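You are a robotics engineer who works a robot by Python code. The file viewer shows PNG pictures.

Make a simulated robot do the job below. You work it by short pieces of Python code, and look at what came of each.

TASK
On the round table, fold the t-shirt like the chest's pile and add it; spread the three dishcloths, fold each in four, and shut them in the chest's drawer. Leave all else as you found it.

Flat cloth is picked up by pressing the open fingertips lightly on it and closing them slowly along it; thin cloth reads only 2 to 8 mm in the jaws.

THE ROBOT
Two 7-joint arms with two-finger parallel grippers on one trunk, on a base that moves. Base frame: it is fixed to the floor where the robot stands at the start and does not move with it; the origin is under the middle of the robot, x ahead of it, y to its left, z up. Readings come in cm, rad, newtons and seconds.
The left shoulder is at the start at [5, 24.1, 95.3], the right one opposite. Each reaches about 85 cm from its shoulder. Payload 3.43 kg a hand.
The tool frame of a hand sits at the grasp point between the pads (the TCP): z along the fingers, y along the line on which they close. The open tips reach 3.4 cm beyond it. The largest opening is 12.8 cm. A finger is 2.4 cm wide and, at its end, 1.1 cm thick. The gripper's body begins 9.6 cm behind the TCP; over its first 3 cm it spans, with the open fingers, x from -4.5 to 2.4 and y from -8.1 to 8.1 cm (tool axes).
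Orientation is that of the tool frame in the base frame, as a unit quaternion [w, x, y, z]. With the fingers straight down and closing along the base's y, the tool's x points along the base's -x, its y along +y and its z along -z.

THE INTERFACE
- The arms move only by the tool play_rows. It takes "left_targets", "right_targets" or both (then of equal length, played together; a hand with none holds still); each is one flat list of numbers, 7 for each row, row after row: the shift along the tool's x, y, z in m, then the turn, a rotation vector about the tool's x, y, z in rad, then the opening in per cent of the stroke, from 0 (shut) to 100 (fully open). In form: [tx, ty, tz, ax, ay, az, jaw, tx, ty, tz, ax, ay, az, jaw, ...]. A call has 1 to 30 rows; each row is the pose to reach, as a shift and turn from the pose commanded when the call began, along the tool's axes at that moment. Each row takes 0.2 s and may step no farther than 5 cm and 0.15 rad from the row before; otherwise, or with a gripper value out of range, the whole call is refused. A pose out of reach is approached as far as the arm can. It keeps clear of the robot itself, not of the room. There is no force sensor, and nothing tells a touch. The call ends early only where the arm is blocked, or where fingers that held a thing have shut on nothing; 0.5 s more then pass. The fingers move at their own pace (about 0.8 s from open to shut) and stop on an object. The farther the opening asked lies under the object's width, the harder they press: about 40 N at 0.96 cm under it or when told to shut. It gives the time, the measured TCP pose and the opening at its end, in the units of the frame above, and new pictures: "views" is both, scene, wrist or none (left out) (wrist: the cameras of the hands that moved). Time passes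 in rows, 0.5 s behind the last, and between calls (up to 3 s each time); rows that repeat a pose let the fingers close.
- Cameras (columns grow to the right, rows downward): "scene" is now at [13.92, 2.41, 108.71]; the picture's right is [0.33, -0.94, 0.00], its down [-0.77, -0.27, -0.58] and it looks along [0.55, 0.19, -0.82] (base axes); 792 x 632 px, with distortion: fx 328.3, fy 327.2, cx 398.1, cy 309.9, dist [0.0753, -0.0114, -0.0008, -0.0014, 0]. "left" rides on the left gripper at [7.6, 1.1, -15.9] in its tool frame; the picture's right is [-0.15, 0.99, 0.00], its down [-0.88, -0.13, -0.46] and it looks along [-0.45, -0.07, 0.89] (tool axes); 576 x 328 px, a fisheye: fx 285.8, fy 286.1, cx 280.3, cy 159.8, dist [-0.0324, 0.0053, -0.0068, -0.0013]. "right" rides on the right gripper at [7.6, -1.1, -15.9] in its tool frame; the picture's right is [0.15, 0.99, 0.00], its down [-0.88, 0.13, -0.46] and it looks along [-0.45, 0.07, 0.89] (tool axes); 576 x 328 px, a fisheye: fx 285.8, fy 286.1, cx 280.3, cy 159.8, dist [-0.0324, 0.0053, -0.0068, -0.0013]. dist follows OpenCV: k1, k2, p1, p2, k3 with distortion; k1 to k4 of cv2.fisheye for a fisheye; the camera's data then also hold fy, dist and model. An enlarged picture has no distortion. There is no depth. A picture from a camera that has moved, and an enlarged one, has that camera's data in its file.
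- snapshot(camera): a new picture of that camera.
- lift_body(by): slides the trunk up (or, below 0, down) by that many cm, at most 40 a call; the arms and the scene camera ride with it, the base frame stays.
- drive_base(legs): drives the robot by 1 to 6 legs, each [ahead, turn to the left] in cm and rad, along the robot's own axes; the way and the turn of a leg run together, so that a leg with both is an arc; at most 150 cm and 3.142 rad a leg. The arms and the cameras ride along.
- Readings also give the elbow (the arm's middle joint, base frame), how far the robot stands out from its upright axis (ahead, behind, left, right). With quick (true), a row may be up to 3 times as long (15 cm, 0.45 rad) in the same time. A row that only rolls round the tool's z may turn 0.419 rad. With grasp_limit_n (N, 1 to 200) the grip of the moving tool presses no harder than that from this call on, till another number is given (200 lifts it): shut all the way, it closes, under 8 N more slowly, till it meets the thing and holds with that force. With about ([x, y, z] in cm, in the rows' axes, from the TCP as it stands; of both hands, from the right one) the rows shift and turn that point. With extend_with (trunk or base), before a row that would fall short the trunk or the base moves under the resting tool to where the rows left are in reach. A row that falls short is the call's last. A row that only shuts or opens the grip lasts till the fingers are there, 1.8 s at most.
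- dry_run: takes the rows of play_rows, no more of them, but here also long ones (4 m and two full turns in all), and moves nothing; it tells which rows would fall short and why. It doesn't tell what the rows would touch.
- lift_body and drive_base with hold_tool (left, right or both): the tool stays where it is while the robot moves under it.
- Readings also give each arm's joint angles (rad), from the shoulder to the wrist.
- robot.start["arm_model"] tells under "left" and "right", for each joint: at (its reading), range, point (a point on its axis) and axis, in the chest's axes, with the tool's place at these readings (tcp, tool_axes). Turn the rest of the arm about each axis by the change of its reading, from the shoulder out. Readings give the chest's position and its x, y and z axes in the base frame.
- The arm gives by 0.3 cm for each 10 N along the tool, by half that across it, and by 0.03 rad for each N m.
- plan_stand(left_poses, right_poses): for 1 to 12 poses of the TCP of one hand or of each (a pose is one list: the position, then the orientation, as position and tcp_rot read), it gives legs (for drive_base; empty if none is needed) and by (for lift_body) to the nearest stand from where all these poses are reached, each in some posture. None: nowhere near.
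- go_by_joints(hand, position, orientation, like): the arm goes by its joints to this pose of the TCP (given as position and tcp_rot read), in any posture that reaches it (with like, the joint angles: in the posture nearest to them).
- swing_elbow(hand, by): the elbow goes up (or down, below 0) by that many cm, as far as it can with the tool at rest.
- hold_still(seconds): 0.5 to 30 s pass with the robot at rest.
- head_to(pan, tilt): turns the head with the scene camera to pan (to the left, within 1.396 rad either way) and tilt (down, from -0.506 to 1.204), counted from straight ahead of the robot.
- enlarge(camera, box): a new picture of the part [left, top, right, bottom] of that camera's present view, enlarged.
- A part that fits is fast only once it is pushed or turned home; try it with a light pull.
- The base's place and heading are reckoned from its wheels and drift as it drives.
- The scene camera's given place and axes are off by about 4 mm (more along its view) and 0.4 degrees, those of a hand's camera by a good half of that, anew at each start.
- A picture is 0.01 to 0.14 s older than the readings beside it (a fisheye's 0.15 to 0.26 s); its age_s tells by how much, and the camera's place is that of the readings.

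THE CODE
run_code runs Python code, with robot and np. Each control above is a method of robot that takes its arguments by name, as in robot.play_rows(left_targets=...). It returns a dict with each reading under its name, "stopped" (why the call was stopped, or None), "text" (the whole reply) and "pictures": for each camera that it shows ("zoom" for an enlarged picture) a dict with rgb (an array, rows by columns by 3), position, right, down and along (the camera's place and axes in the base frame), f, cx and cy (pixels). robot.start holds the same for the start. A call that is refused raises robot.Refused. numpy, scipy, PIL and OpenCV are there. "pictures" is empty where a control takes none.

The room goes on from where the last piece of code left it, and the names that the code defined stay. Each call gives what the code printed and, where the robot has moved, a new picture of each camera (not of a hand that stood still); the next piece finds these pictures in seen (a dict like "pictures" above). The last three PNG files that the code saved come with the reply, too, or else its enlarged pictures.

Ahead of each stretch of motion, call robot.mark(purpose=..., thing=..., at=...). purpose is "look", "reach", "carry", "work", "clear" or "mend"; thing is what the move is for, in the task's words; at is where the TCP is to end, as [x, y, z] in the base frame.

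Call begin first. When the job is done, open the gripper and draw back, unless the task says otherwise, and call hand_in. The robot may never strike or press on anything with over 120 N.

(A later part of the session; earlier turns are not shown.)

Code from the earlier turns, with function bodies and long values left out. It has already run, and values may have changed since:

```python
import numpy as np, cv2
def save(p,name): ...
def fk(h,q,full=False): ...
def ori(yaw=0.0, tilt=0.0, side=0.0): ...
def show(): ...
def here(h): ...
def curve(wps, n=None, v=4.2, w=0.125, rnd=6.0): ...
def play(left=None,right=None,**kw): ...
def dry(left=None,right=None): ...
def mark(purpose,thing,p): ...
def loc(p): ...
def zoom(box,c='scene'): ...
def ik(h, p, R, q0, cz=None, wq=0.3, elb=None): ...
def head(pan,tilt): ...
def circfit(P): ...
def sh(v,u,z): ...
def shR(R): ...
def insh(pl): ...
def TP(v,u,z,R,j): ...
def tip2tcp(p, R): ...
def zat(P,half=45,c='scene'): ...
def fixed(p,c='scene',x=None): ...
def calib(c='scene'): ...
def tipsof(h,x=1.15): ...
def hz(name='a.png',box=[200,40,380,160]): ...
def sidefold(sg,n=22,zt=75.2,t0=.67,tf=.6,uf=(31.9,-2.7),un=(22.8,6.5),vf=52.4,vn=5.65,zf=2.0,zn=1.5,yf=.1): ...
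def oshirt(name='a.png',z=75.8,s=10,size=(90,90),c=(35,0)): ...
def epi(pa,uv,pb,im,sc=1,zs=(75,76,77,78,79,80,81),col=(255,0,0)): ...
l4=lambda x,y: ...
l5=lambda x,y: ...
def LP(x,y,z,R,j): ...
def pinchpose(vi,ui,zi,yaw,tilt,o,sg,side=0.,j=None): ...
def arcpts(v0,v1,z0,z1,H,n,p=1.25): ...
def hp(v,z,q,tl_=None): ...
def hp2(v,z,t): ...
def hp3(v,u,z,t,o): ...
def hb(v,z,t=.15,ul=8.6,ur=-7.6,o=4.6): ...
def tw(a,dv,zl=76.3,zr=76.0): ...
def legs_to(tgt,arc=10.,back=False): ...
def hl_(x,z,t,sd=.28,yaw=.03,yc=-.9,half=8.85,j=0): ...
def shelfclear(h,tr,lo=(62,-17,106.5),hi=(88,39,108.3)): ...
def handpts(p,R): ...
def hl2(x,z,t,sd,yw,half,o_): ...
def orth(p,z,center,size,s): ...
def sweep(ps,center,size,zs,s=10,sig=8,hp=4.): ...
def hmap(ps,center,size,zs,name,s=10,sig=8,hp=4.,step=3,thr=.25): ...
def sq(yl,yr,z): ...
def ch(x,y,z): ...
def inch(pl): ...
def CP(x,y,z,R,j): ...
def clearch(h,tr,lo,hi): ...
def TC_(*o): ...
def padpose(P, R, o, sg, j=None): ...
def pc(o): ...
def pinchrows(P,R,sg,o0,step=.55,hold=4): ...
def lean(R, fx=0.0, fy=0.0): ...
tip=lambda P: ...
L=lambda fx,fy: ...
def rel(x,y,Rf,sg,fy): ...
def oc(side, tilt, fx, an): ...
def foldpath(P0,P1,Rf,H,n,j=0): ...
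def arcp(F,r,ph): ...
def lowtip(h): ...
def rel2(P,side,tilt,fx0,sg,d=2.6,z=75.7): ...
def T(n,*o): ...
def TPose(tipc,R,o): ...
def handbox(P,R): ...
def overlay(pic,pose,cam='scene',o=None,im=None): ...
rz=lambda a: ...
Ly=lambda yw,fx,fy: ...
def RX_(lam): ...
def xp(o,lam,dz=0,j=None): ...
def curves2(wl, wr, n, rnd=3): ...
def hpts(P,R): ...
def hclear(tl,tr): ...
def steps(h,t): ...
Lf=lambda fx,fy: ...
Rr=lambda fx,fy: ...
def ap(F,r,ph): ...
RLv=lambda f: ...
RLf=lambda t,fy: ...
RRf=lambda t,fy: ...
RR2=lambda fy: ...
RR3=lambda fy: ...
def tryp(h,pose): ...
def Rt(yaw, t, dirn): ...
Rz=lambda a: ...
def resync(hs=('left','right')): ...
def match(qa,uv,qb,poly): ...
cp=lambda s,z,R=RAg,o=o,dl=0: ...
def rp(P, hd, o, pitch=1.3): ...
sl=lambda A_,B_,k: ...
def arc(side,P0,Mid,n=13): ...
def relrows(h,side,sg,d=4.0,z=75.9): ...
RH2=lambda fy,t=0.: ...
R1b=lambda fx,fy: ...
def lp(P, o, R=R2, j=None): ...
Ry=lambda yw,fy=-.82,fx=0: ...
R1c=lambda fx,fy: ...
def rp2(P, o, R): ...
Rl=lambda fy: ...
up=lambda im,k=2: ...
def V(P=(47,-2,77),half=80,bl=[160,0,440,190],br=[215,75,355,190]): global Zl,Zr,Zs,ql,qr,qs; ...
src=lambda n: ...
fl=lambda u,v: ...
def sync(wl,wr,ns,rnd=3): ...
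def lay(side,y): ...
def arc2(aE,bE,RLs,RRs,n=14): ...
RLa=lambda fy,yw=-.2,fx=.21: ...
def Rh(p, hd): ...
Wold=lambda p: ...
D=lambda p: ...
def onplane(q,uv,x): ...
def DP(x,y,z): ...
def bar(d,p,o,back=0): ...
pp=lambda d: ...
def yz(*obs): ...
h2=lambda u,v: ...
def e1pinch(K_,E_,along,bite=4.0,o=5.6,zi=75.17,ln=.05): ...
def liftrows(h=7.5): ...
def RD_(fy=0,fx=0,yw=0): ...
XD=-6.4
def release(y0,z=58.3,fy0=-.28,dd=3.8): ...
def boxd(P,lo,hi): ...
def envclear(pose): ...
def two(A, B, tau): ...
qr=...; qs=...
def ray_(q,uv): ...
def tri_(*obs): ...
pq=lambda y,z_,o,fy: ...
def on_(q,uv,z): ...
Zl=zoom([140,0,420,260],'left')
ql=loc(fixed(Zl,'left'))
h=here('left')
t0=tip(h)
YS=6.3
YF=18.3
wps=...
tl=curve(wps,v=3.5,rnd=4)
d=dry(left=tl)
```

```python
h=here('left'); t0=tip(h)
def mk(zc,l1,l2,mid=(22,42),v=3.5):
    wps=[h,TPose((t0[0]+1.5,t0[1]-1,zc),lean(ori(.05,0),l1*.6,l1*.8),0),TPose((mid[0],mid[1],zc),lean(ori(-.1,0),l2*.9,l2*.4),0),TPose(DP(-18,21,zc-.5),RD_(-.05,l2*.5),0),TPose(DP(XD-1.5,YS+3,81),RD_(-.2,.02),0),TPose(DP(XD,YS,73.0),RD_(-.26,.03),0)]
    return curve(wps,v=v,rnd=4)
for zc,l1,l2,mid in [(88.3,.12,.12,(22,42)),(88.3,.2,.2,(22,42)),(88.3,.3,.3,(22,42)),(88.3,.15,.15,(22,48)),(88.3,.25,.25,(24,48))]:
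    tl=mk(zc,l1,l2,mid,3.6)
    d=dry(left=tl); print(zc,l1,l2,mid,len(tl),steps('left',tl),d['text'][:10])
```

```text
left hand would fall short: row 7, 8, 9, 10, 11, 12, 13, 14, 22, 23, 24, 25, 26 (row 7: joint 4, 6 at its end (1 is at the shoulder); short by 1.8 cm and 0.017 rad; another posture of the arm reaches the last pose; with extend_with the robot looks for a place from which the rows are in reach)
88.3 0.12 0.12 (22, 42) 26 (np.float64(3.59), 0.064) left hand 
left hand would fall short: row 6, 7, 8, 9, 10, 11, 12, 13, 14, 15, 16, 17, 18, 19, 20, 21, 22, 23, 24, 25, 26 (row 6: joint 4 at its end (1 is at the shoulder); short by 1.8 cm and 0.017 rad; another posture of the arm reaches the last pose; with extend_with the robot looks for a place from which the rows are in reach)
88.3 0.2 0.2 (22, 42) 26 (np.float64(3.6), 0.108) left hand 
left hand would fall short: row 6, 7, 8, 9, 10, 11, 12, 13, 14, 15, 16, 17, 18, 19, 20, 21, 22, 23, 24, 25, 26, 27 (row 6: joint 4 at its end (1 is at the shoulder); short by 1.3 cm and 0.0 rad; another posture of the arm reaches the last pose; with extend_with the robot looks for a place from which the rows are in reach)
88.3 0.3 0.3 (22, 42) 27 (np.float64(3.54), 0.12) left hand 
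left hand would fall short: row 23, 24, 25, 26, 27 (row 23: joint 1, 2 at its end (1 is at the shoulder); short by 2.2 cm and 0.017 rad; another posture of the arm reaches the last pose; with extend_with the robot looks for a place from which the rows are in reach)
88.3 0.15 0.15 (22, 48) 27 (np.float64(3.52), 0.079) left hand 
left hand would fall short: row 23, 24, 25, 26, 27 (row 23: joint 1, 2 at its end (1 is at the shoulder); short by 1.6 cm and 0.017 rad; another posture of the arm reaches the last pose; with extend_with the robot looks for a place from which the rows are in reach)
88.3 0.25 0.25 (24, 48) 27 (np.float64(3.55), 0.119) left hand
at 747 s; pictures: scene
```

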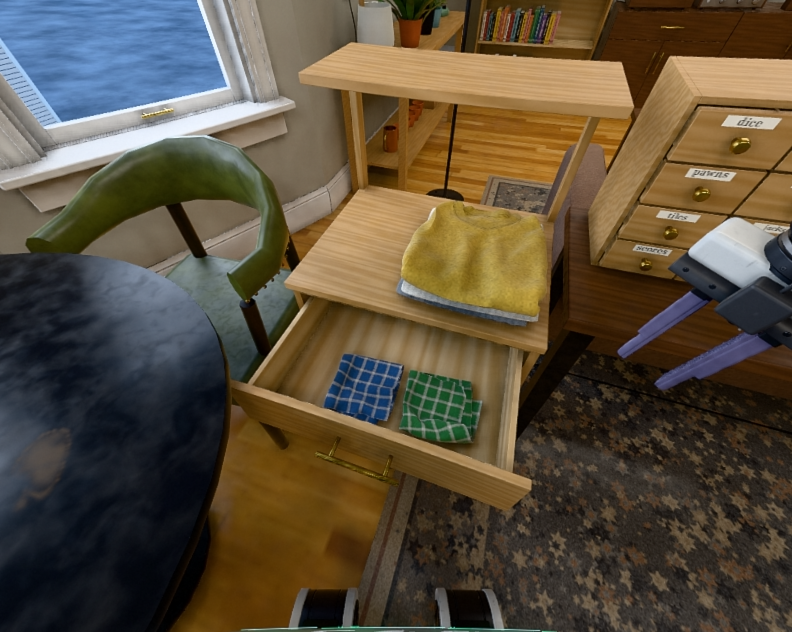

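```python
import io,contextlib
def dq(tl):
    with contextlib.redirect_stdout(io.StringIO()): d=dry(left=tl)
    return d['text'].split('\n')[0][:130]
for zc,l1,l2,mid in [(87.6,.1,.1,(22,50)),(87.6,.1,.0,(24,52)),(87.6,.2,.4,(26,50)),(87.6,.3,.5,(28,52)),(87.6,.15,.2,(30,56)),(87.6,.15,.3,(34,54)),(87.6,.15,.1,(36,56))]:
    tl=mk(zc,l1,l2,mid,3.8)
    print(zc,l1,l2,mid,len(tl),steps('left',tl),dq(tl))
```

```text
87.6 0.1 0.1 (22, 50) 25 (np.float64(3.8), 0.057) left hand would fall short: row 21, 22, 23, 24, 25 (row 21: joint 1, 2 at its end (1 is at the shoulder); short by 1.5 cm and 0.01
87.6 0.1 0.0 (24, 52) 26 (np.float64(3.73), 0.054) left hand would fall short: row 22, 23, 24, 25, 26 (row 22: joint 1, 2 at its end (1 is at the shoulder); short by 2.1 cm and 0.01
87.6 0.2 0.4 (26, 50) 26 (np.float64(3.7), 0.109) left hand would fall short: row 22, 23, 24, 25, 26 (row 22: joint 1, 2 at its end (1 is at the shoulder); short by 0.9 cm and 0.01
87.6 0.3 0.5 (28, 52) 27 (np.float64(3.74), 0.12) every row is in reach
87.6 0.15 0.2 (30, 56) 27 (np.float64(3.79), 0.084) left hand would fall short: row 23, 24, 25, 26, 27 (row 23: joint 1, 2 at its end (1 is at the shoulder); short by 1.1 cm and 0.01
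87.6 0.15 0.3 (34, 54) 27 (np.float64(3.79), 0.086) left hand would fall short: row 23, 24, 25, 26, 27 (row 23: joint 1, 2 at its end (1 is at the shoulder); short by 0.9 cm and 0.01
87.6 0.15 0.1 (36, 56) 28 (np.float64(3.78), 0.082) left hand would fall short: row 24, 25, 26, 27, 28 (row 24: joint 1, 2 at its end (1 is at the shoulder); short by 1.4 cm and 0.01
at 747 s; pictures: scene
```

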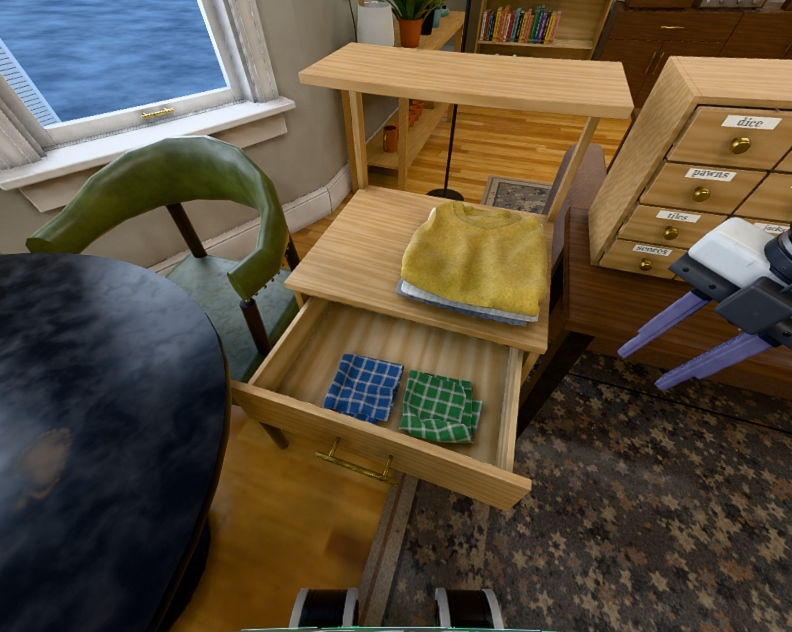

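```python
fin=[TPose(DP(XD,YS+5,65),RD_(-.26,.03),0),TPose(DP(XD,YF,58.7),RD_(-.26,.03),0)]
def mk2(zc,l1,lx,ly,mid,v=3.8,yw=-.1):
    wps=[h,TPose((t0[0]+1.5,t0[1]-.5,zc),lean(ori(.05,0),l1*.3,l1*.9),0),TPose((mid[0],mid[1],zc),lean(ori(yw,0),lx,ly),0),TPose(DP(-18,21,zc-.5),RD_(-.05,lx*.55),0),TPose(DP(XD-1.5,YS+3,81),RD_(-.2,.02),0),TPose(DP(XD,YS,73.0),RD_(-.26,.03),0)]
    return curve(wps,v=v,rnd=4)
import itertools
for zc,l1,(lx,ly),mid in itertools.product([88.8],[.3],[(.2,.3),(.3,.2),(.3,.35),(.45,.2),(.45,.35),(.15,.45)],[(24,52),(28,52),(32,52)]):
    tl=mk2(zc,l1,lx,ly,mid)
    print(zc,l1,lx,ly,mid,len(tl),steps('left',tl),dq(tl+fin)[:90])
```

```text
88.8 0.3 0.2 0.3 (24, 52) 27 (np.float64(3.71), 0.117) left hand would fall short: row 7, 8, 9, 23, 24, 25, 26, 27, 28, 29 (row 7: joint 4 at its
88.8 0.3 0.2 0.3 (28, 52) 27 (np.float64(3.75), 0.119) left hand would fall short: row 23, 24, 25, 26, 27, 28, 29 (row 23: joint 1, 2 at its end 
88.8 0.3 0.2 0.3 (32, 52) 28 (np.float64(3.69), 0.117) left hand would fall short: row 24, 25, 26, 27, 28, 29, 30 (row 24: joint 1, 2 at its end 
88.8 0.3 0.3 0.2 (24, 52) 27 (np.float64(3.7), 0.117) left hand would fall short: row 23, 24, 25, 26, 27, 28, 29 (row 23: joint 1, 2 at its end 
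88.8 0.3 0.3 0.2 (28, 52) 27 (np.float64(3.74), 0.119) left hand would fall short: row 23, 24, 25, 26, 27, 28, 29 (row 23: joint 1, 2 at its end 
88.8 0.3 0.3 0.2 (32, 52) 27 (np.float64(3.82), 0.121) left hand would fall short: row 23, 24, 25, 26, 27, 28, 29 (row 23: joint 1, 2 at its end 
88.8 0.3 0.3 0.35 (24, 52) 27 (np.float64(3.7), 0.117) left hand would fall short: row 6, 7, 8, 9, 10, 11, 12, 13, 14, 15, 16, 17, 18, 19, 23, 24
88.8 0.3 0.3 0.35 (28, 52) 27 (np.float64(3.73), 0.119) left hand would fall short: row 7, 8, 9, 10, 11, 12, 13, 14, 15, 16, 17, 23, 24, 25, 26, 2
88.8 0.3 0.3 0.35 (32, 52) 27 (np.float64(3.81), 0.121) left hand would fall short: row 7, 8, 9, 10, 23, 24, 25, 26, 27, 28, 29 (row 7: joint 4 at
88.8 0.3 0.45 0.2 (24, 52) 27 (np.float64(3.7), 0.117) left hand would fall short: row 23, 24, 25, 26, 27, 28, 29 (row 23: joint 1, 2 at its end 
88.8 0.3 0.45 0.2 (28, 52) 27 (np.float64(3.75), 0.119) left hand would fall short: row 23, 24, 25, 26, 27, 28, 29 (row 23: joint 1, 2 at its end 
88.8 0.3 0.45 0.2 (32, 52) 27 (np.float64(3.81), 0.121) left hand would fall short: row 24, 25, 26, 27, 28, 29 (row 24: joint 1, 2 at its end (1 i
88.8 0.3 0.45 0.35 (24, 52) 26 (np.float64(3.83), 0.121) left hand would fall short: row 6, 7, 8, 9, 10, 11, 12, 13, 14, 15, 16, 17, 18, 19, 20, 21
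88.8 0.3 0.45 0.35 (28, 52) 27 (np.float64(3.74), 0.118) left hand would fall short: row 7, 8, 9, 10, 11, 12, 13, 14, 15, 16, 17, 18, 19, 20, 21, 2
88.8 0.3 0.45 0.35 (32, 52) 27 (np.float64(3.8), 0.12) left hand would fall short: row 7, 8, 9, 10, 11, 12, 13, 14, 23, 24, 25, 26, 27, 28, 29 (r
88.8 0.3 0.15 0.45 (24, 52) 27 (np.float64(3.72), 0.117) left hand would fall short: row 6, 7, 8, 9, 10, 11, 12, 13, 14, 15, 16, 17, 18, 19, 20, 21
88.8 0.3 0.15 0.45 (28, 52) 27 (np.float64(3.76), 0.118) left hand would fall short: row 6, 7, 8, 9, 10, 11, 12, 13, 14, 15, 16, 17, 18, 19, 20, 21
88.8 0.3 0.15 0.45 (32, 52) 27 (np.float64(3.83), 0.121) left hand would fall short: row 6, 7, 8, 9, 10, 11, 12, 23, 24, 25, 26, 27, 28, 29 (row 6:
at 747 s; pictures: scene
```

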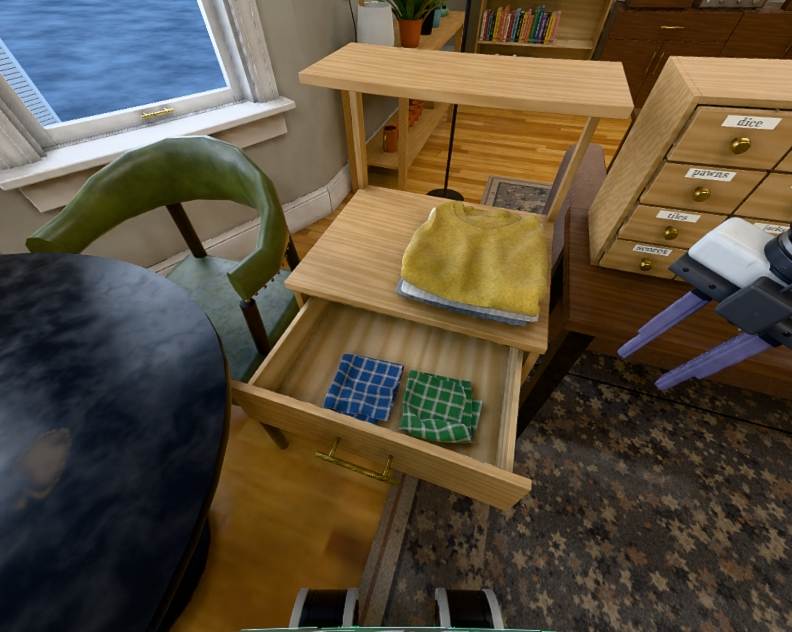

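```python
for zc,l1,l2,mid in [(87.6,.3,.5,(28,52)),(88.6,.3,.5,(28,52)),(89.3,.3,.5,(28,52)),(88.6,.25,.55,(30,52)),(88.6,.2,.6,(32,50)),(88.6,.3,.6,(30,54))]:
    tl=mk(zc,l1,l2,mid,3.8)
    print(zc,l1,l2,mid,len(tl),steps('left',tl),dq(tl+fin))
qn=np.array([-1.121,0.225,1.641,2.087,1.257,-1.925,-0.833])
print(fk('left',qn))
A=TPose((24,48,88.5),lean(ori(-.1,0),.12,.06),0)
print(ik('left',A[0],A[1],qn))
```

```text
87.6 0.3 0.5 (28, 52) 27 (np.float64(3.74), 0.12) every row is in reach
88.6 0.3 0.5 (28, 52) 27 (np.float64(3.76), 0.121) left hand would fall short: row 23, 24, 25, 26, 27, 28, 29 (row 23: joint 1, 2 at its end (1 is at the shoulder); short by 0.4 cm 
89.3 0.3 0.5 (28, 52) 27 (np.float64(3.77), 0.121) left hand would fall short: row 23, 24, 25, 26, 27, 28, 29 (row 23: joint 1, 2 at its end (1 is at the shoulder); short by 0.4 cm 
88.6 0.25 0.55 (30, 52) 27 (np.float64(3.73), 0.118) left hand would fall short: row 23, 24, 25, 26, 27, 28, 29 (row 23: joint 1, 2 at its end (1 is at the shoulder); short by 0.4 cm 
88.6 0.2 0.6 (32, 50) 26 (np.float64(3.8), 0.113) left hand would fall short: row 9 (row 9: joint 4 at its end (1 is at the shoulder); short by 3.8 cm and 0.052 rad; another postur
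88.6 0.3 0.6 (30, 54) 28 (np.float64(3.7), 0.118) every row is in reach
(array([ -5.766,  56.404, -26.554]), array([[-0.998, -0.069,  0.001],
       [-0.069,  0.998,  0.001],
       [-0.001,  0.001, -1.   ]]))
(array([-1.043,  1.034,  1.342,  2.343,  1.45 , -1.817,  0.134]), 0.0013214289876930852, array([ -7.017,  51.749, 105.085]))
at 747 s; pictures: scene
```

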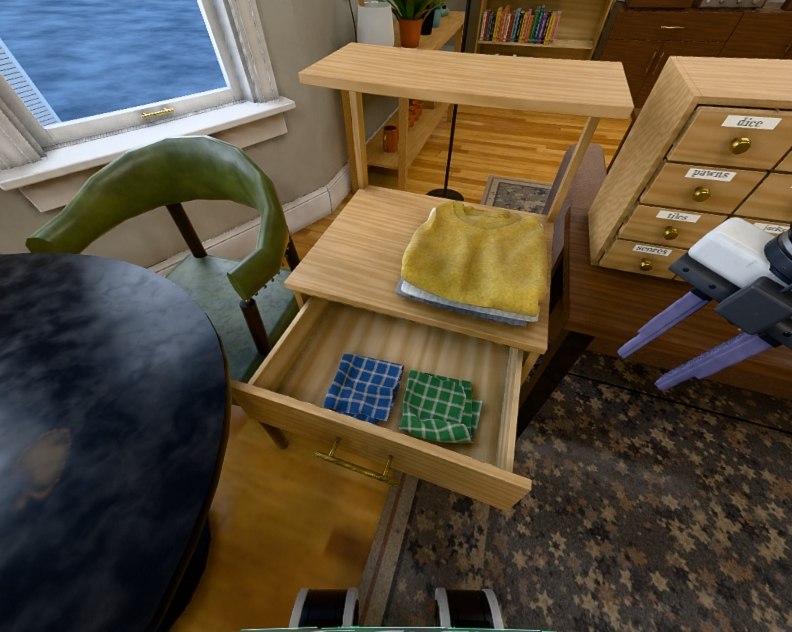

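```python
cz=112.55
def simj(qa,qb):
    out=[]
    for s in np.linspace(0,1,9):
        p,R=fk('left',qa+(qb-qa)*s); p=p+[0,0,cz]
        out.append((*(p+R[:,2]*3.4).round(1),*R[:,2][:2].round(2),round(np.arctan2(-R[1,0],-R[0,0]),2)))
    return np.array(out)
np.set_printoptions(linewidth=150,suppress=True)
q=qn.copy()
for xy in [(5,53),(15,50),(24,46),(30,42),(34,39),(38,36),(42,32)]:
    A=TPose((*xy,88.8),lean(ori(-.15,0),.1,.04),0)
    q,e,el=ik('left',A[0],A[1],q); 
    qf=q.copy(); qf[0]+=np.pi; qf[1]=np.pi-q[1]; qf[2]-=np.pi
    q2,e2,el2=ik('left',A[0],A[1],np.array([1.5,*qf[1:]]))
    print(xy,q.round(2),round(e,3),el.round(0),'|',q2.round(2),round(e2,3),el2.round(0))
```

```text
(5, 53) [-1.12  0.41  1.73  2.32  1.48 -1.99 -0.62] 0.0 [-20.  38. 101.] | [ 1.94  2.55 -1.44  2.24  1.53 -1.99 -0.48] 5.727 [-18.  43. 104.]
(15, 50) [-1.1   0.72  1.55  2.39  1.5  -1.92 -0.2 ] 0.001 [-15.  46. 103.] | [ 1.74  2.43 -1.5   2.39  1.58 -1.69 -0.19] 0.0 [-17.  46. 109.]
(24, 46) [-1.1   1.08  1.38  2.37  1.51 -1.8   0.16] 0.001 [ -6.  52. 106.] | [ 1.73  2.05 -1.55  2.37  1.56 -1.65  0.17] 0.0 [ -7.  53. 111.]
(30, 42) [-1.13  1.37  1.3   2.32  1.53 -1.69  0.4 ] 0.0 [  1.  55. 110.] | [ 1.73  1.77 -1.6   2.32  1.55 -1.63  0.4 ] 0.0 [  1.  55. 112.]
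(34, 39) [-1.13  1.56  1.25  2.25  1.55 -1.61  0.52] 0.0 [  7.  55. 113.] | [ 1.75  1.58 -1.64  2.25  1.55 -1.61  0.52] 0.0 [  7.  55. 113.]
(38, 36) [-1.13  1.76  1.2   2.16  1.57 -1.53  0.61] 0.0 [ 12.  54. 115.] | [ 1.78  1.39 -1.69  2.16  1.55 -1.58  0.61] 0.0 [ 12.  54. 114.]
(42, 32) [-1.13  1.97  1.16  2.05  1.62 -1.45  0.7 ] 0.0 [ 18.  52. 118.] | [ 1.81  1.19 -1.75  2.05  1.57 -1.53  0.7 ] 0.0 [ 18.  52. 115.]
at 747 s; pictures: none, as the robot has not moved
```

```python
RA=lean(ori(-.15,0),.1,.04)
for a,b in [((30,42),(38,36)),((32,40.5),(38,35)),((28,43.5),(40,33)),((33,40),(44,28))]:
    A=TPose((*a,89),RA,0); B=TPose((*b,89),RA,0)
    qa,_,_=ik('left',A[0],A[1],np.array([-1.13,1.37,1.3,2.32,1.53,-1.69,.4]))
    qb,e,el=ik('left',B[0],B[1],np.array([1.35,1.39,-1.3,2.16,1.55,-1.58,.61]))
    print(a,b,qa.round(2),qb.round(2),el.round(0)); print(simj(qa,qb))
```

```text
(30, 42) (38, 36) [-1.12  1.37  1.3   2.32  1.53 -1.69  0.4 ] [ 1.4   1.39 -1.27  2.16  1.52 -1.65  0.61] [ 13.  54. 112.]
[[30.   42.   88.9   0.1   0.04 -0.15]
 [31.   40.2  88.1   0.1  -0.02 -0.14]
 [32.2  38.4  87.5   0.1  -0.06 -0.14]
 [33.4  36.7  87.3   0.1  -0.09 -0.15]
 [34.6  35.3  87.2   0.1  -0.1  -0.17]
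 [35.6  34.5  87.4   0.1  -0.09 -0.18]
 [36.6  34.3  87.8   0.1  -0.06 -0.19]
 [37.4  34.8  88.3   0.1  -0.01 -0.18]
 [38.   36.   88.9   0.1   0.04 -0.15]]
(32, 40.5) (38, 35) [-1.13  1.47  1.28  2.29  1.54 -1.65  0.46] [ 1.4   1.36 -1.27  2.17  1.52 -1.66  0.65] [ 13.  54. 112.]
[[32.   40.5  88.9   0.1   0.04 -0.15]
 [32.4  39.8  88.4   0.1   0.01 -0.12]
 [32.9  38.8  87.8   0.1  -0.03 -0.1 ]
 [33.7  37.5  87.5   0.1  -0.06 -0.1 ]
 [34.6  36.2  87.3   0.1  -0.07 -0.11]
 [35.5  35.1  87.4   0.09 -0.07 -0.12]
 [36.4  34.4  87.7   0.09 -0.05 -0.14]
 [37.3  34.3  88.2   0.1  -0.02 -0.15]
 [38.   35.   88.9   0.1   0.04 -0.15]]
(28, 43.5) (40, 33) [-1.12  1.27  1.33  2.34  1.53 -1.73  0.32] [ 1.42  1.26 -1.28  2.12  1.5  -1.68  0.69] [ 16.  53. 111.]
[[28.   43.5  88.9   0.1   0.04 -0.15]
 [29.6  40.9  87.6   0.11 -0.05 -0.12]
 [31.4  38.1  86.8   0.11 -0.12 -0.12]
 [33.2  35.3  86.4   0.11 -0.17 -0.13]
 [34.9  33.   86.4   0.1  -0.18 -0.16]
 [36.4  31.4  86.8   0.09 -0.16 -0.18]
 [37.7  30.8  87.3   0.09 -0.12 -0.19]
 [38.9  31.3  88.    0.09 -0.05 -0.19]
 [40.   33.   88.9   0.1   0.04 -0.15]]
(33, 40) (44, 28) [-1.13  1.51  1.27  2.27  1.55 -1.64  0.48] [ 1.45  1.04 -1.32  1.99  1.47 -1.7   0.78] [ 22.  50. 111.]
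[[33.   40.   88.9   0.1   0.04 -0.15]
 [32.9  40.7  88.    0.1  -0.   -0.04]
 [33.4  39.9  86.8   0.09 -0.07  0.03]
 [34.5  37.8  85.7   0.09 -0.14  0.07]
 [36.2  34.8  85.1   0.08 -0.19  0.06]
 [38.1  31.6  85.2   0.07 -0.21  0.01]
 [40.1  28.9  85.8   0.06 -0.18 -0.05]
 [42.   27.5  87.    0.07 -0.1  -0.11]
 [44.   28.   88.9   0.1   0.04 -0.15]]
at 747 s; pictures: none, as the robot has not moved
```

```python
h=here('left'); t0=tip(h)
wps=[h,TPose((t0[0]+1.5,t0[1]-.5,88.5),lean(ori(.05,0),.05,.14),0),TPose((17,51,88.8),lean(ori(-.08,0),.1,.08),0),TPose((32,40.5,89.5),RA,0)]
tl=curve(wps,v=3.5,rnd=4)
print(len(tl),steps('left',tl)); s_=dq(tl); print(s_)
if 'every row' in s_:
    mark('carry','red dishcloth',tl[-1][0])
    r=play(left=tl); show()
    Zl=zoom([140,0,420,260],'left'); save(up(Zl['rgb']),'a.png')
```

```text
15 (np.float64(3.3), 0.076)
every row is in reach
left loc [31.697 40.427 92.91 ] err [0.037 0.063 0.03 ] rerr 0.003 open 0.35 q [-0.873, 1.468, 1.061, 2.29, 1.55, -1.698, 0.48] elb [  4.471  55.462 110.8  ]
right loc [ 37.654 -30.262  93.34 ] err [-0.017  0.076 -0.026] rerr 0.005 open 3.8 q [1.67, 1.347, -1.527, 2.18, 1.667, -1.531, -1.361] elb [ 13.953 -53.557 113.4  ]
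t 750.3 rob [-11.97   25.28   -0.009] chest z 112.45 out [44.0, 28.0, 62.0, 60.0]
at 750 s; pictures: scene, left, a.png
```

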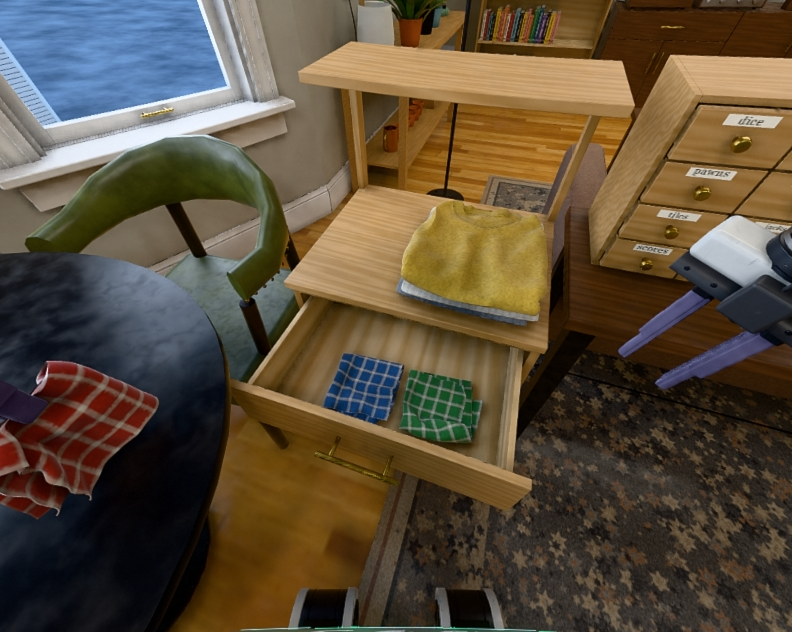

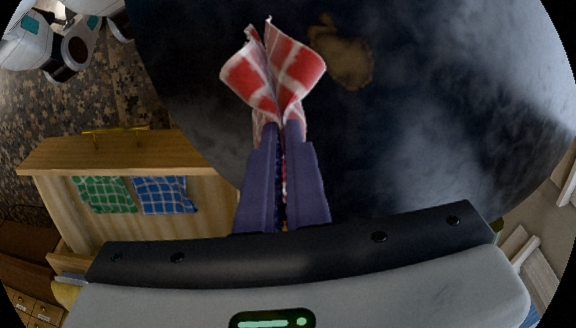

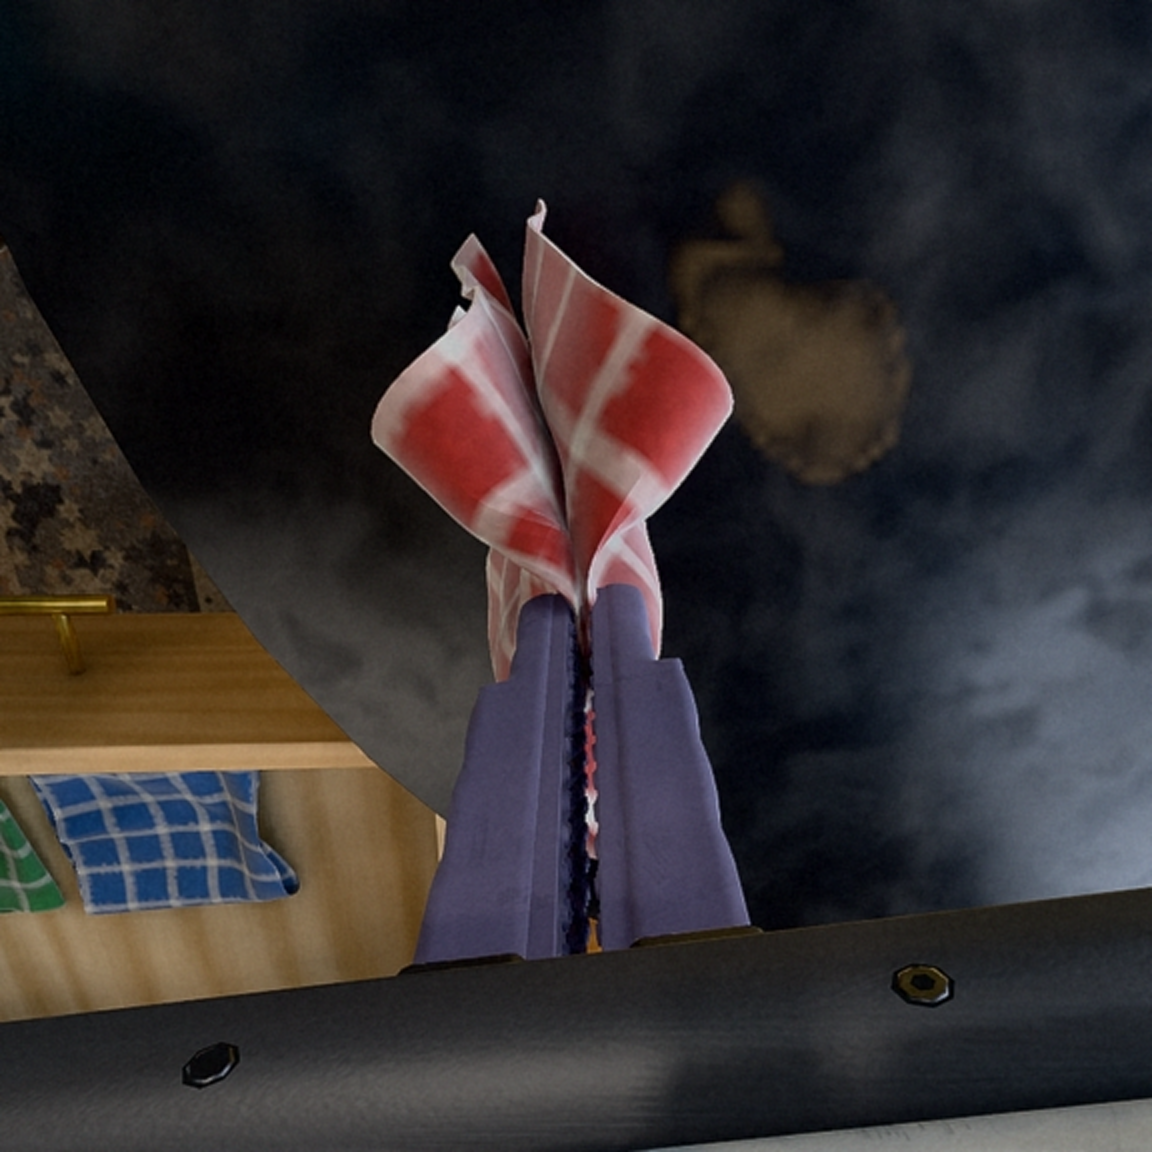

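```python
h=here('left'); t0=tip(h)
def mk3(h,v=3.5):
    return curve([h,TPose(DP(-19,22.5,88.5),RD_(-.05,.06),0),TPose(DP(XD-1.5,YS+3,81.5),RD_(-.2,.02),0),TPose(DP(XD,YS,73.0),RD_(-.26,.03),0)],v=v,rnd=4)
for v in (3.5,2.5,1.8):
    tl=mk3(h,v); print(v,len(tl),dq(tl+fin))
qa=np.array([-0.873, 1.468, 1.061, 2.29, 1.55, -1.698, 0.48])
for b in [(38,35),(39,34)]:
    B=TPose((*b,89.3),lean(ori(-.18,0),.09,.02),0)
    qb,e,el=ik('left',B[0],B[1],np.array([1.3,1.39,-1.2,2.16,1.55,-1.62,.61]))
    print(b,qb.round(2),el.round(0)); print(simj(qa,qb))
```

```text
3.5 14 left hand would fall short: row 10, 11, 12, 13, 14, 15, 16 (row 10: joint 1, 2 at its end (1 is at the shoulder); short by 2.4 cm 
2.5 20 every row is in reach
1.8 27 every row is in reach
(38, 35) [ 1.34  1.36 -1.18  2.15  1.54 -1.68  0.6 ] [ 13.  54. 111.]
[[32.   40.2  89.6   0.1   0.04 -0.15]
 [32.5  39.5  89.1   0.1   0.01 -0.13]
 [33.1  38.6  88.7   0.1  -0.02 -0.12]
 [33.9  37.5  88.3   0.09 -0.05 -0.12]
 [34.7  36.4  88.2   0.09 -0.06 -0.13]
 [35.6  35.4  88.2   0.09 -0.07 -0.14]
 [36.4  34.8  88.4   0.09 -0.05 -0.16]
 [37.3  34.6  88.8   0.09 -0.02 -0.18]
 [38.   35.   89.4   0.09  0.02 -0.18]]
(39, 34) [ 1.35  1.31 -1.19  2.13  1.53 -1.69  0.62] [ 15.  54. 111.]
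[[32.   40.2  89.6   0.1   0.04 -0.15]
 [32.5  39.6  89.    0.1   0.   -0.12]
 [33.1  38.6  88.5   0.1  -0.03 -0.1 ]
 [34.   37.4  88.1   0.09 -0.06 -0.1 ]
 [35.   36.1  87.9   0.09 -0.08 -0.11]
 [36.   34.8  87.9   0.09 -0.09 -0.13]
 [37.   34.   88.2   0.08 -0.07 -0.15]
 [38.1  33.6  88.7   0.09 -0.04 -0.17]
 [39.   34.   89.4   0.09  0.02 -0.18]]
at 751 s; pictures: scene
```

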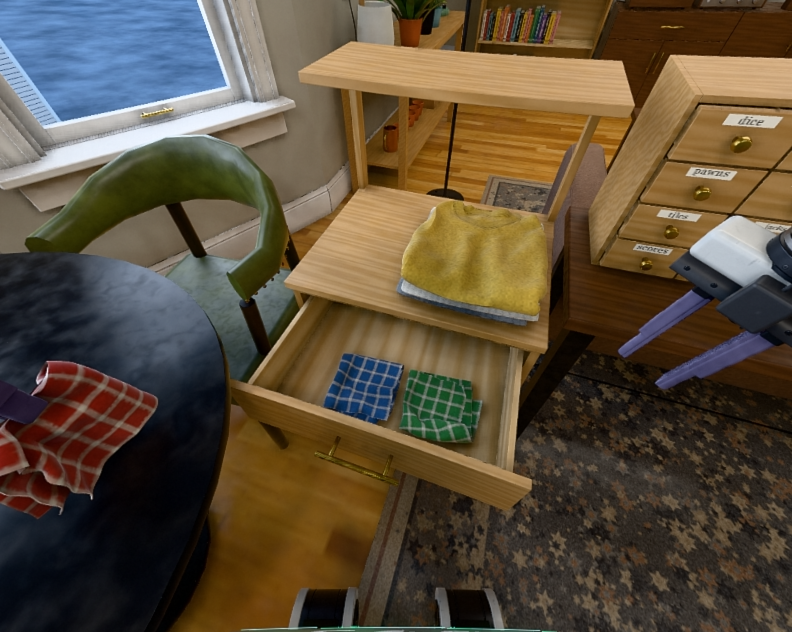

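```python
fine=curve([h,TPose(DP(-19,22.5,88.5),RD_(-.05,.06),0),TPose(DP(XD-1.5,YS+3,81.5),RD_(-.2,.02),0),TPose(DP(XD,YS,73.0),RD_(-.26,.03),0)],n=200,rnd=4)
P_=np.array([h[0]]+[p[0] for p in fine]); S_=np.r_[0,np.cumsum(np.linalg.norm(np.diff(P_,axis=0),axis=1))]
st=[1,1.4,1.6,1.8,2,2.3,2.7,3.1]; 
while sum(st)<S_[-1]-7: st.append(3.3)
rem=S_[-1]-sum(st); st+=list(np.array([.45,.35,.2])*rem)
tl=[fine[min(len(fine)-1,max(0,np.searchsorted(S_,s)-1))] for s in np.cumsum(st)]; tl[-1]=fine[-1]
print(len(tl),steps('left',tl)); s_=dq(tl+fin); s2=dq(tl); print(s_,s2)
if 'every row' in s_ and 'every row' in s2:
    mark('carry','red dishcloth',tl[-1][0])
    r=play(left=tl); show()
    V(DP(XD,7,65),half=75,bl=[140,0,440,280],br=[80,60,260,220])
```

```text
18 (np.float64(3.46), 0.035)
every row is in reach every row is in reach
left loc [52.039  9.219 76.29 ] err [-0.002 -0.023  0.006] rerr 0.002 open 0.35 q [1.009, 0.393, -1.082, 1.309, 1.227, -1.51, 0.456] elb [30.349 34.695 97.7  ]
right loc [ 37.654 -30.282  93.33 ] err [-0.007  0.057 -0.036] rerr 0.005 open 3.8 q [1.669, 1.349, -1.529, 2.18, 1.663, -1.527, -1.363] elb [ 13.943 -53.557 113.5  ]
t 756.6 rob [-11.96   25.28   -0.009] chest z 112.55 out [58.0, 28.0, 42.0, 60.0]
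at 757 s; pictures: scene, left, a.png, b.png, c.png
```

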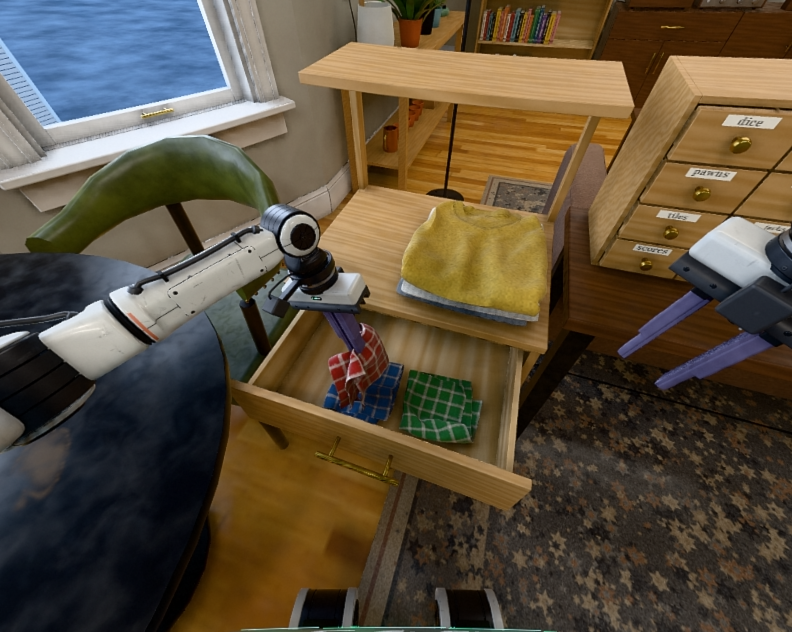

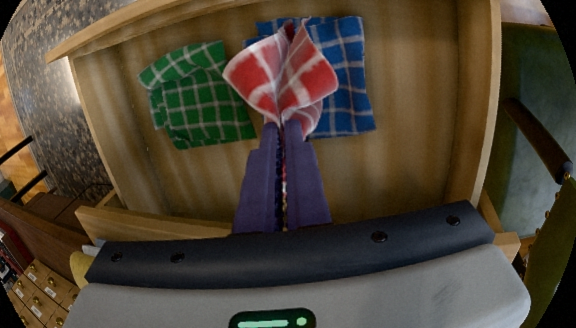

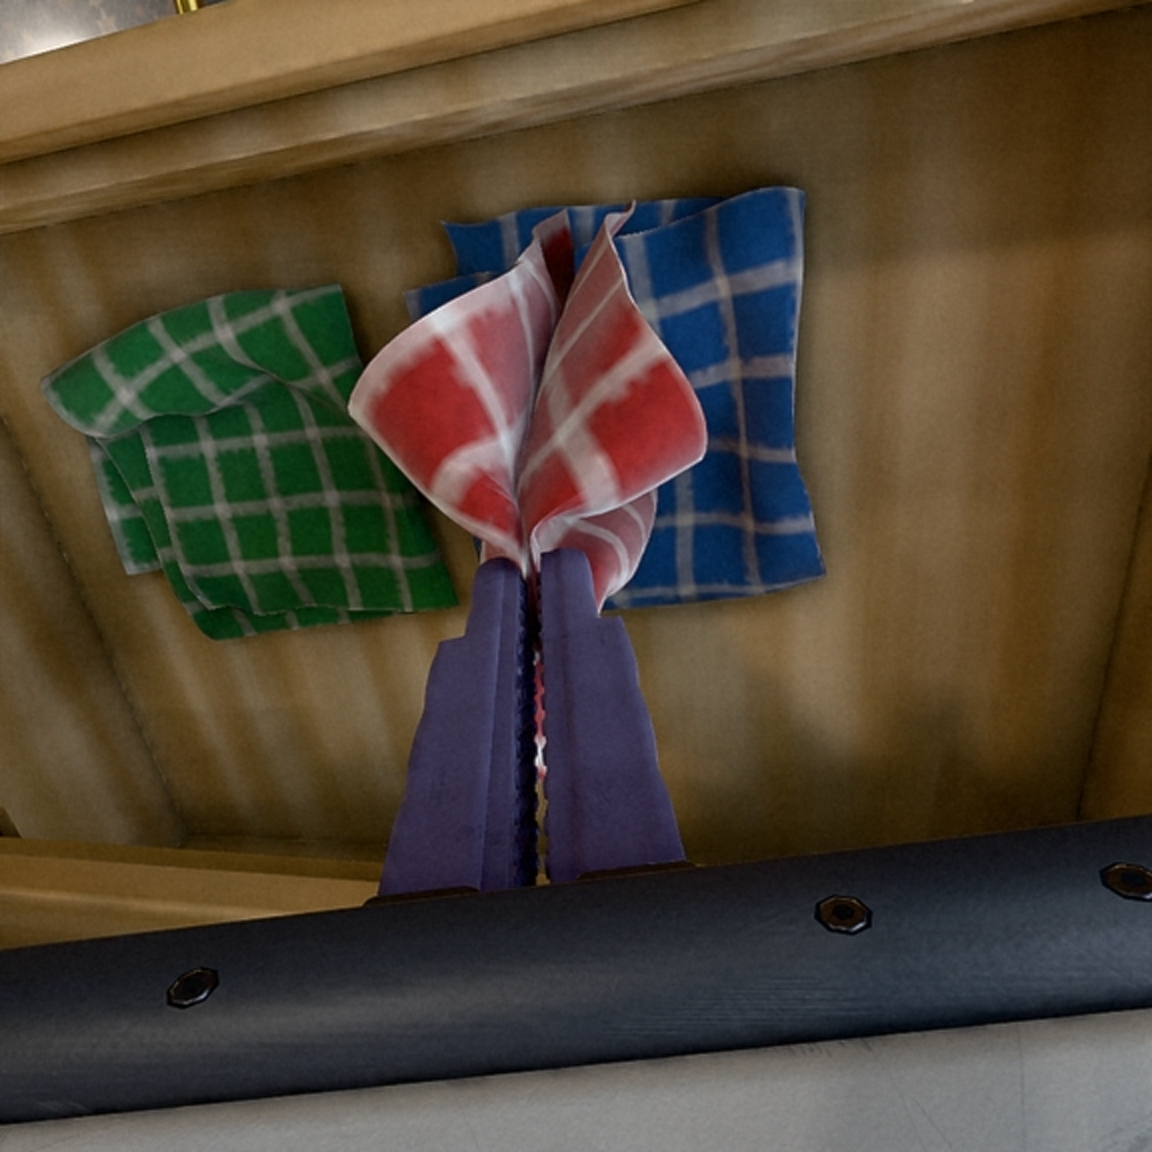

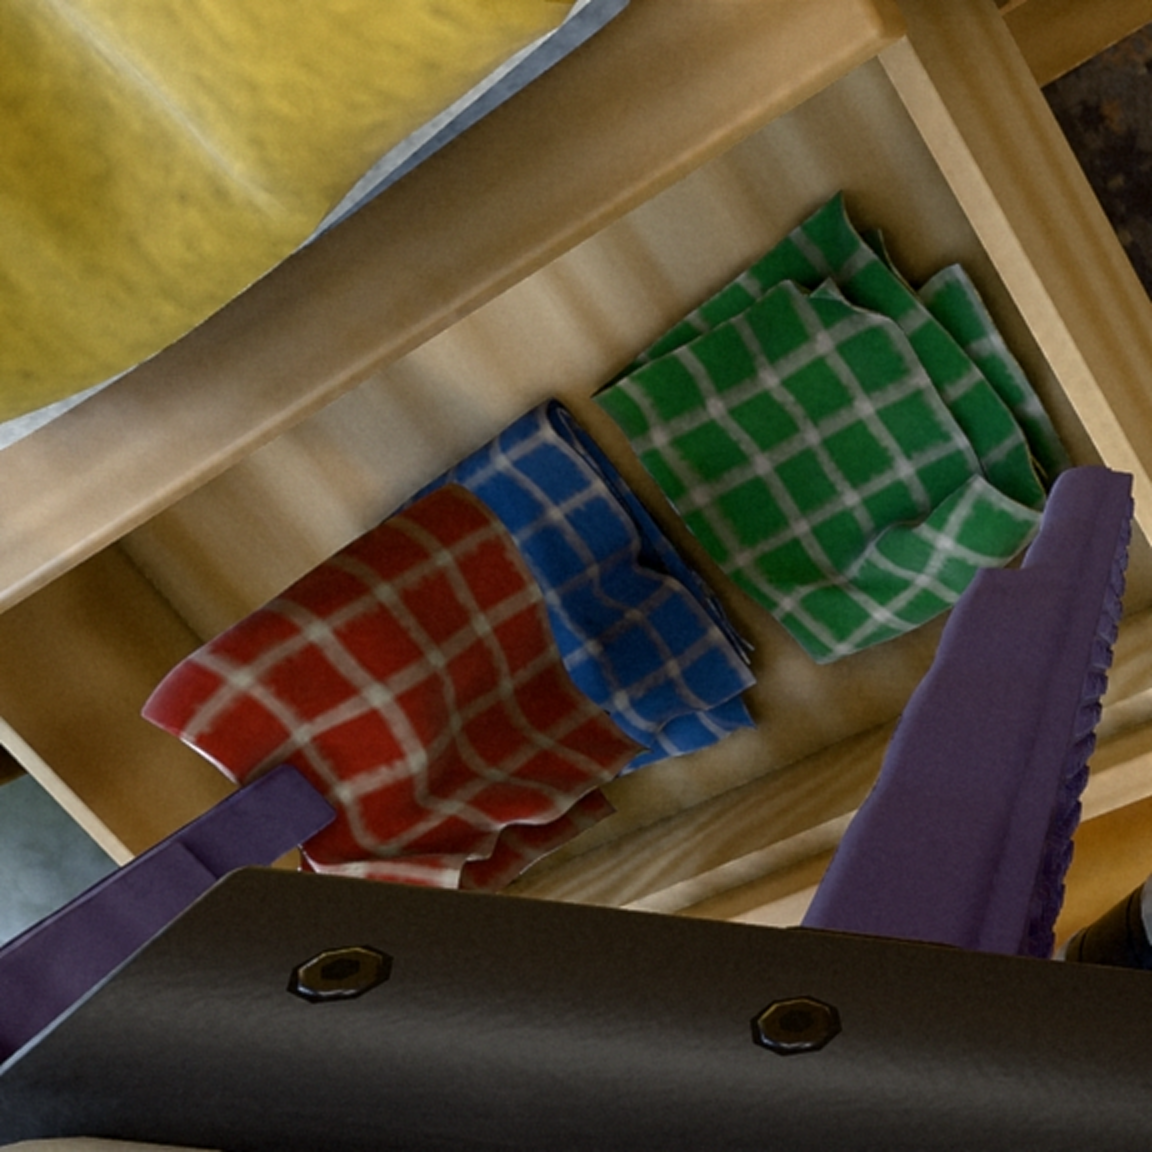

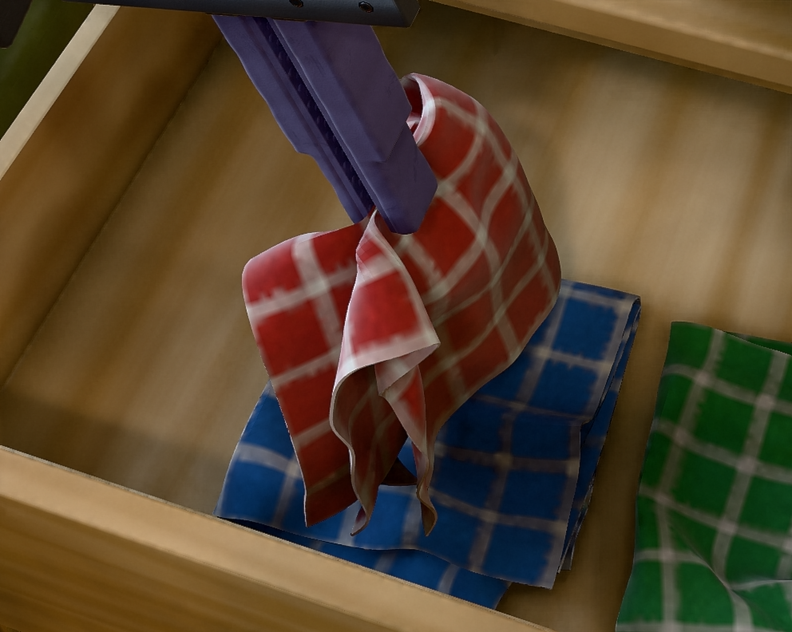

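```python
for nm,o in [('top',[(qs,(430,535)),(qr,h2(648,750))]),('2nd',[(qs,(352,535)),(qr,h2(612,812)),(ql,h2(566,210))]),('3rd',[(qs,(308,525)),(ql,h2(635,202))]),('far',[(qs,(560,285)),(qr,h2(455,484))]),('toproll',[(qs,(438,343)),(ql,h2(348,405))]),('lowroll',[(qs,(243,272)),(ql,h2(705,445))]),('K',[(qs,(410,75)),(qr,h2(143,712))])]:
    p,e=tri_(*o); print(nm,D(p).round(1),e)
```

```text
top [-12.9   3.5  60.5] [0.05 0.05]
2nd [-14.4   5.8  62.1] [0.12 0.1  0.1 ]
3rd [-14.4   7.8  61.6] [0.08 0.08]
far [ 0.2  2.7 60.3] [0.52 0.52]
toproll [-11.5   2.7  73.3] [0.04 0.04]
lowroll [-10.1  10.6  72.5] [0.4 0.4]
K [-1.3  7.8 73.9] [0.15 0.15]
at 757 s; pictures: none, as the robot has not moved
```

```python
path=[(5.9,71.6),(5.9,70.5),(6.7,69.4),(8.1,68.1),(10.0,66.3),(12.1,64.2),(14.2,62.1),(16.1,60.3),(17.7,59.15),(18.7,58.7)]
tl=[TPose(DP(XD+.3,y,z),RD_(-.26,.03),0) for y,z in path]
print(steps('left',tl),[min(envclear(p).values()) for p in tl])
d=dry(left=tl); assert 'every row' in d['text']
mark('carry','red dishcloth',tl[-1][0])
r=play(left=tl)
show()
V(DP(XD,12,59),half=65,bl=[120,0,440,280],br=[80,90,220,210])
```

```text
(np.float64(2.97), 0.0) [7.5, 7.2, 6.7, 5.8, 5.0, 4.7, 4.7, 4.5, 3.6, 3.7]
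every row is in reach
left loc [56.054 20.915 62.03 ] err [-0.032 -0.052  0.046] rerr 0.005 open 0.35 q [0.923, 0.318, -1.042, 0.646, 1.248, -1.244, -0.14] elb [29.568 32.587 95.3  ]
right loc [ 37.644 -30.292  93.33 ] err [-0.017  0.046 -0.036] rerr 0.005 open 3.8 q [1.669, 1.349, -1.529, 2.18, 1.663, -1.527, -1.363] elb [ 13.943 -53.557 113.5  ]
t 759.7 rob [-11.96   25.28   -0.009] chest z 112.55 out [61.0, 28.0, 39.0, 60.0]
at 760 s; pictures: scene, left, a.png, b.png, c.png
```

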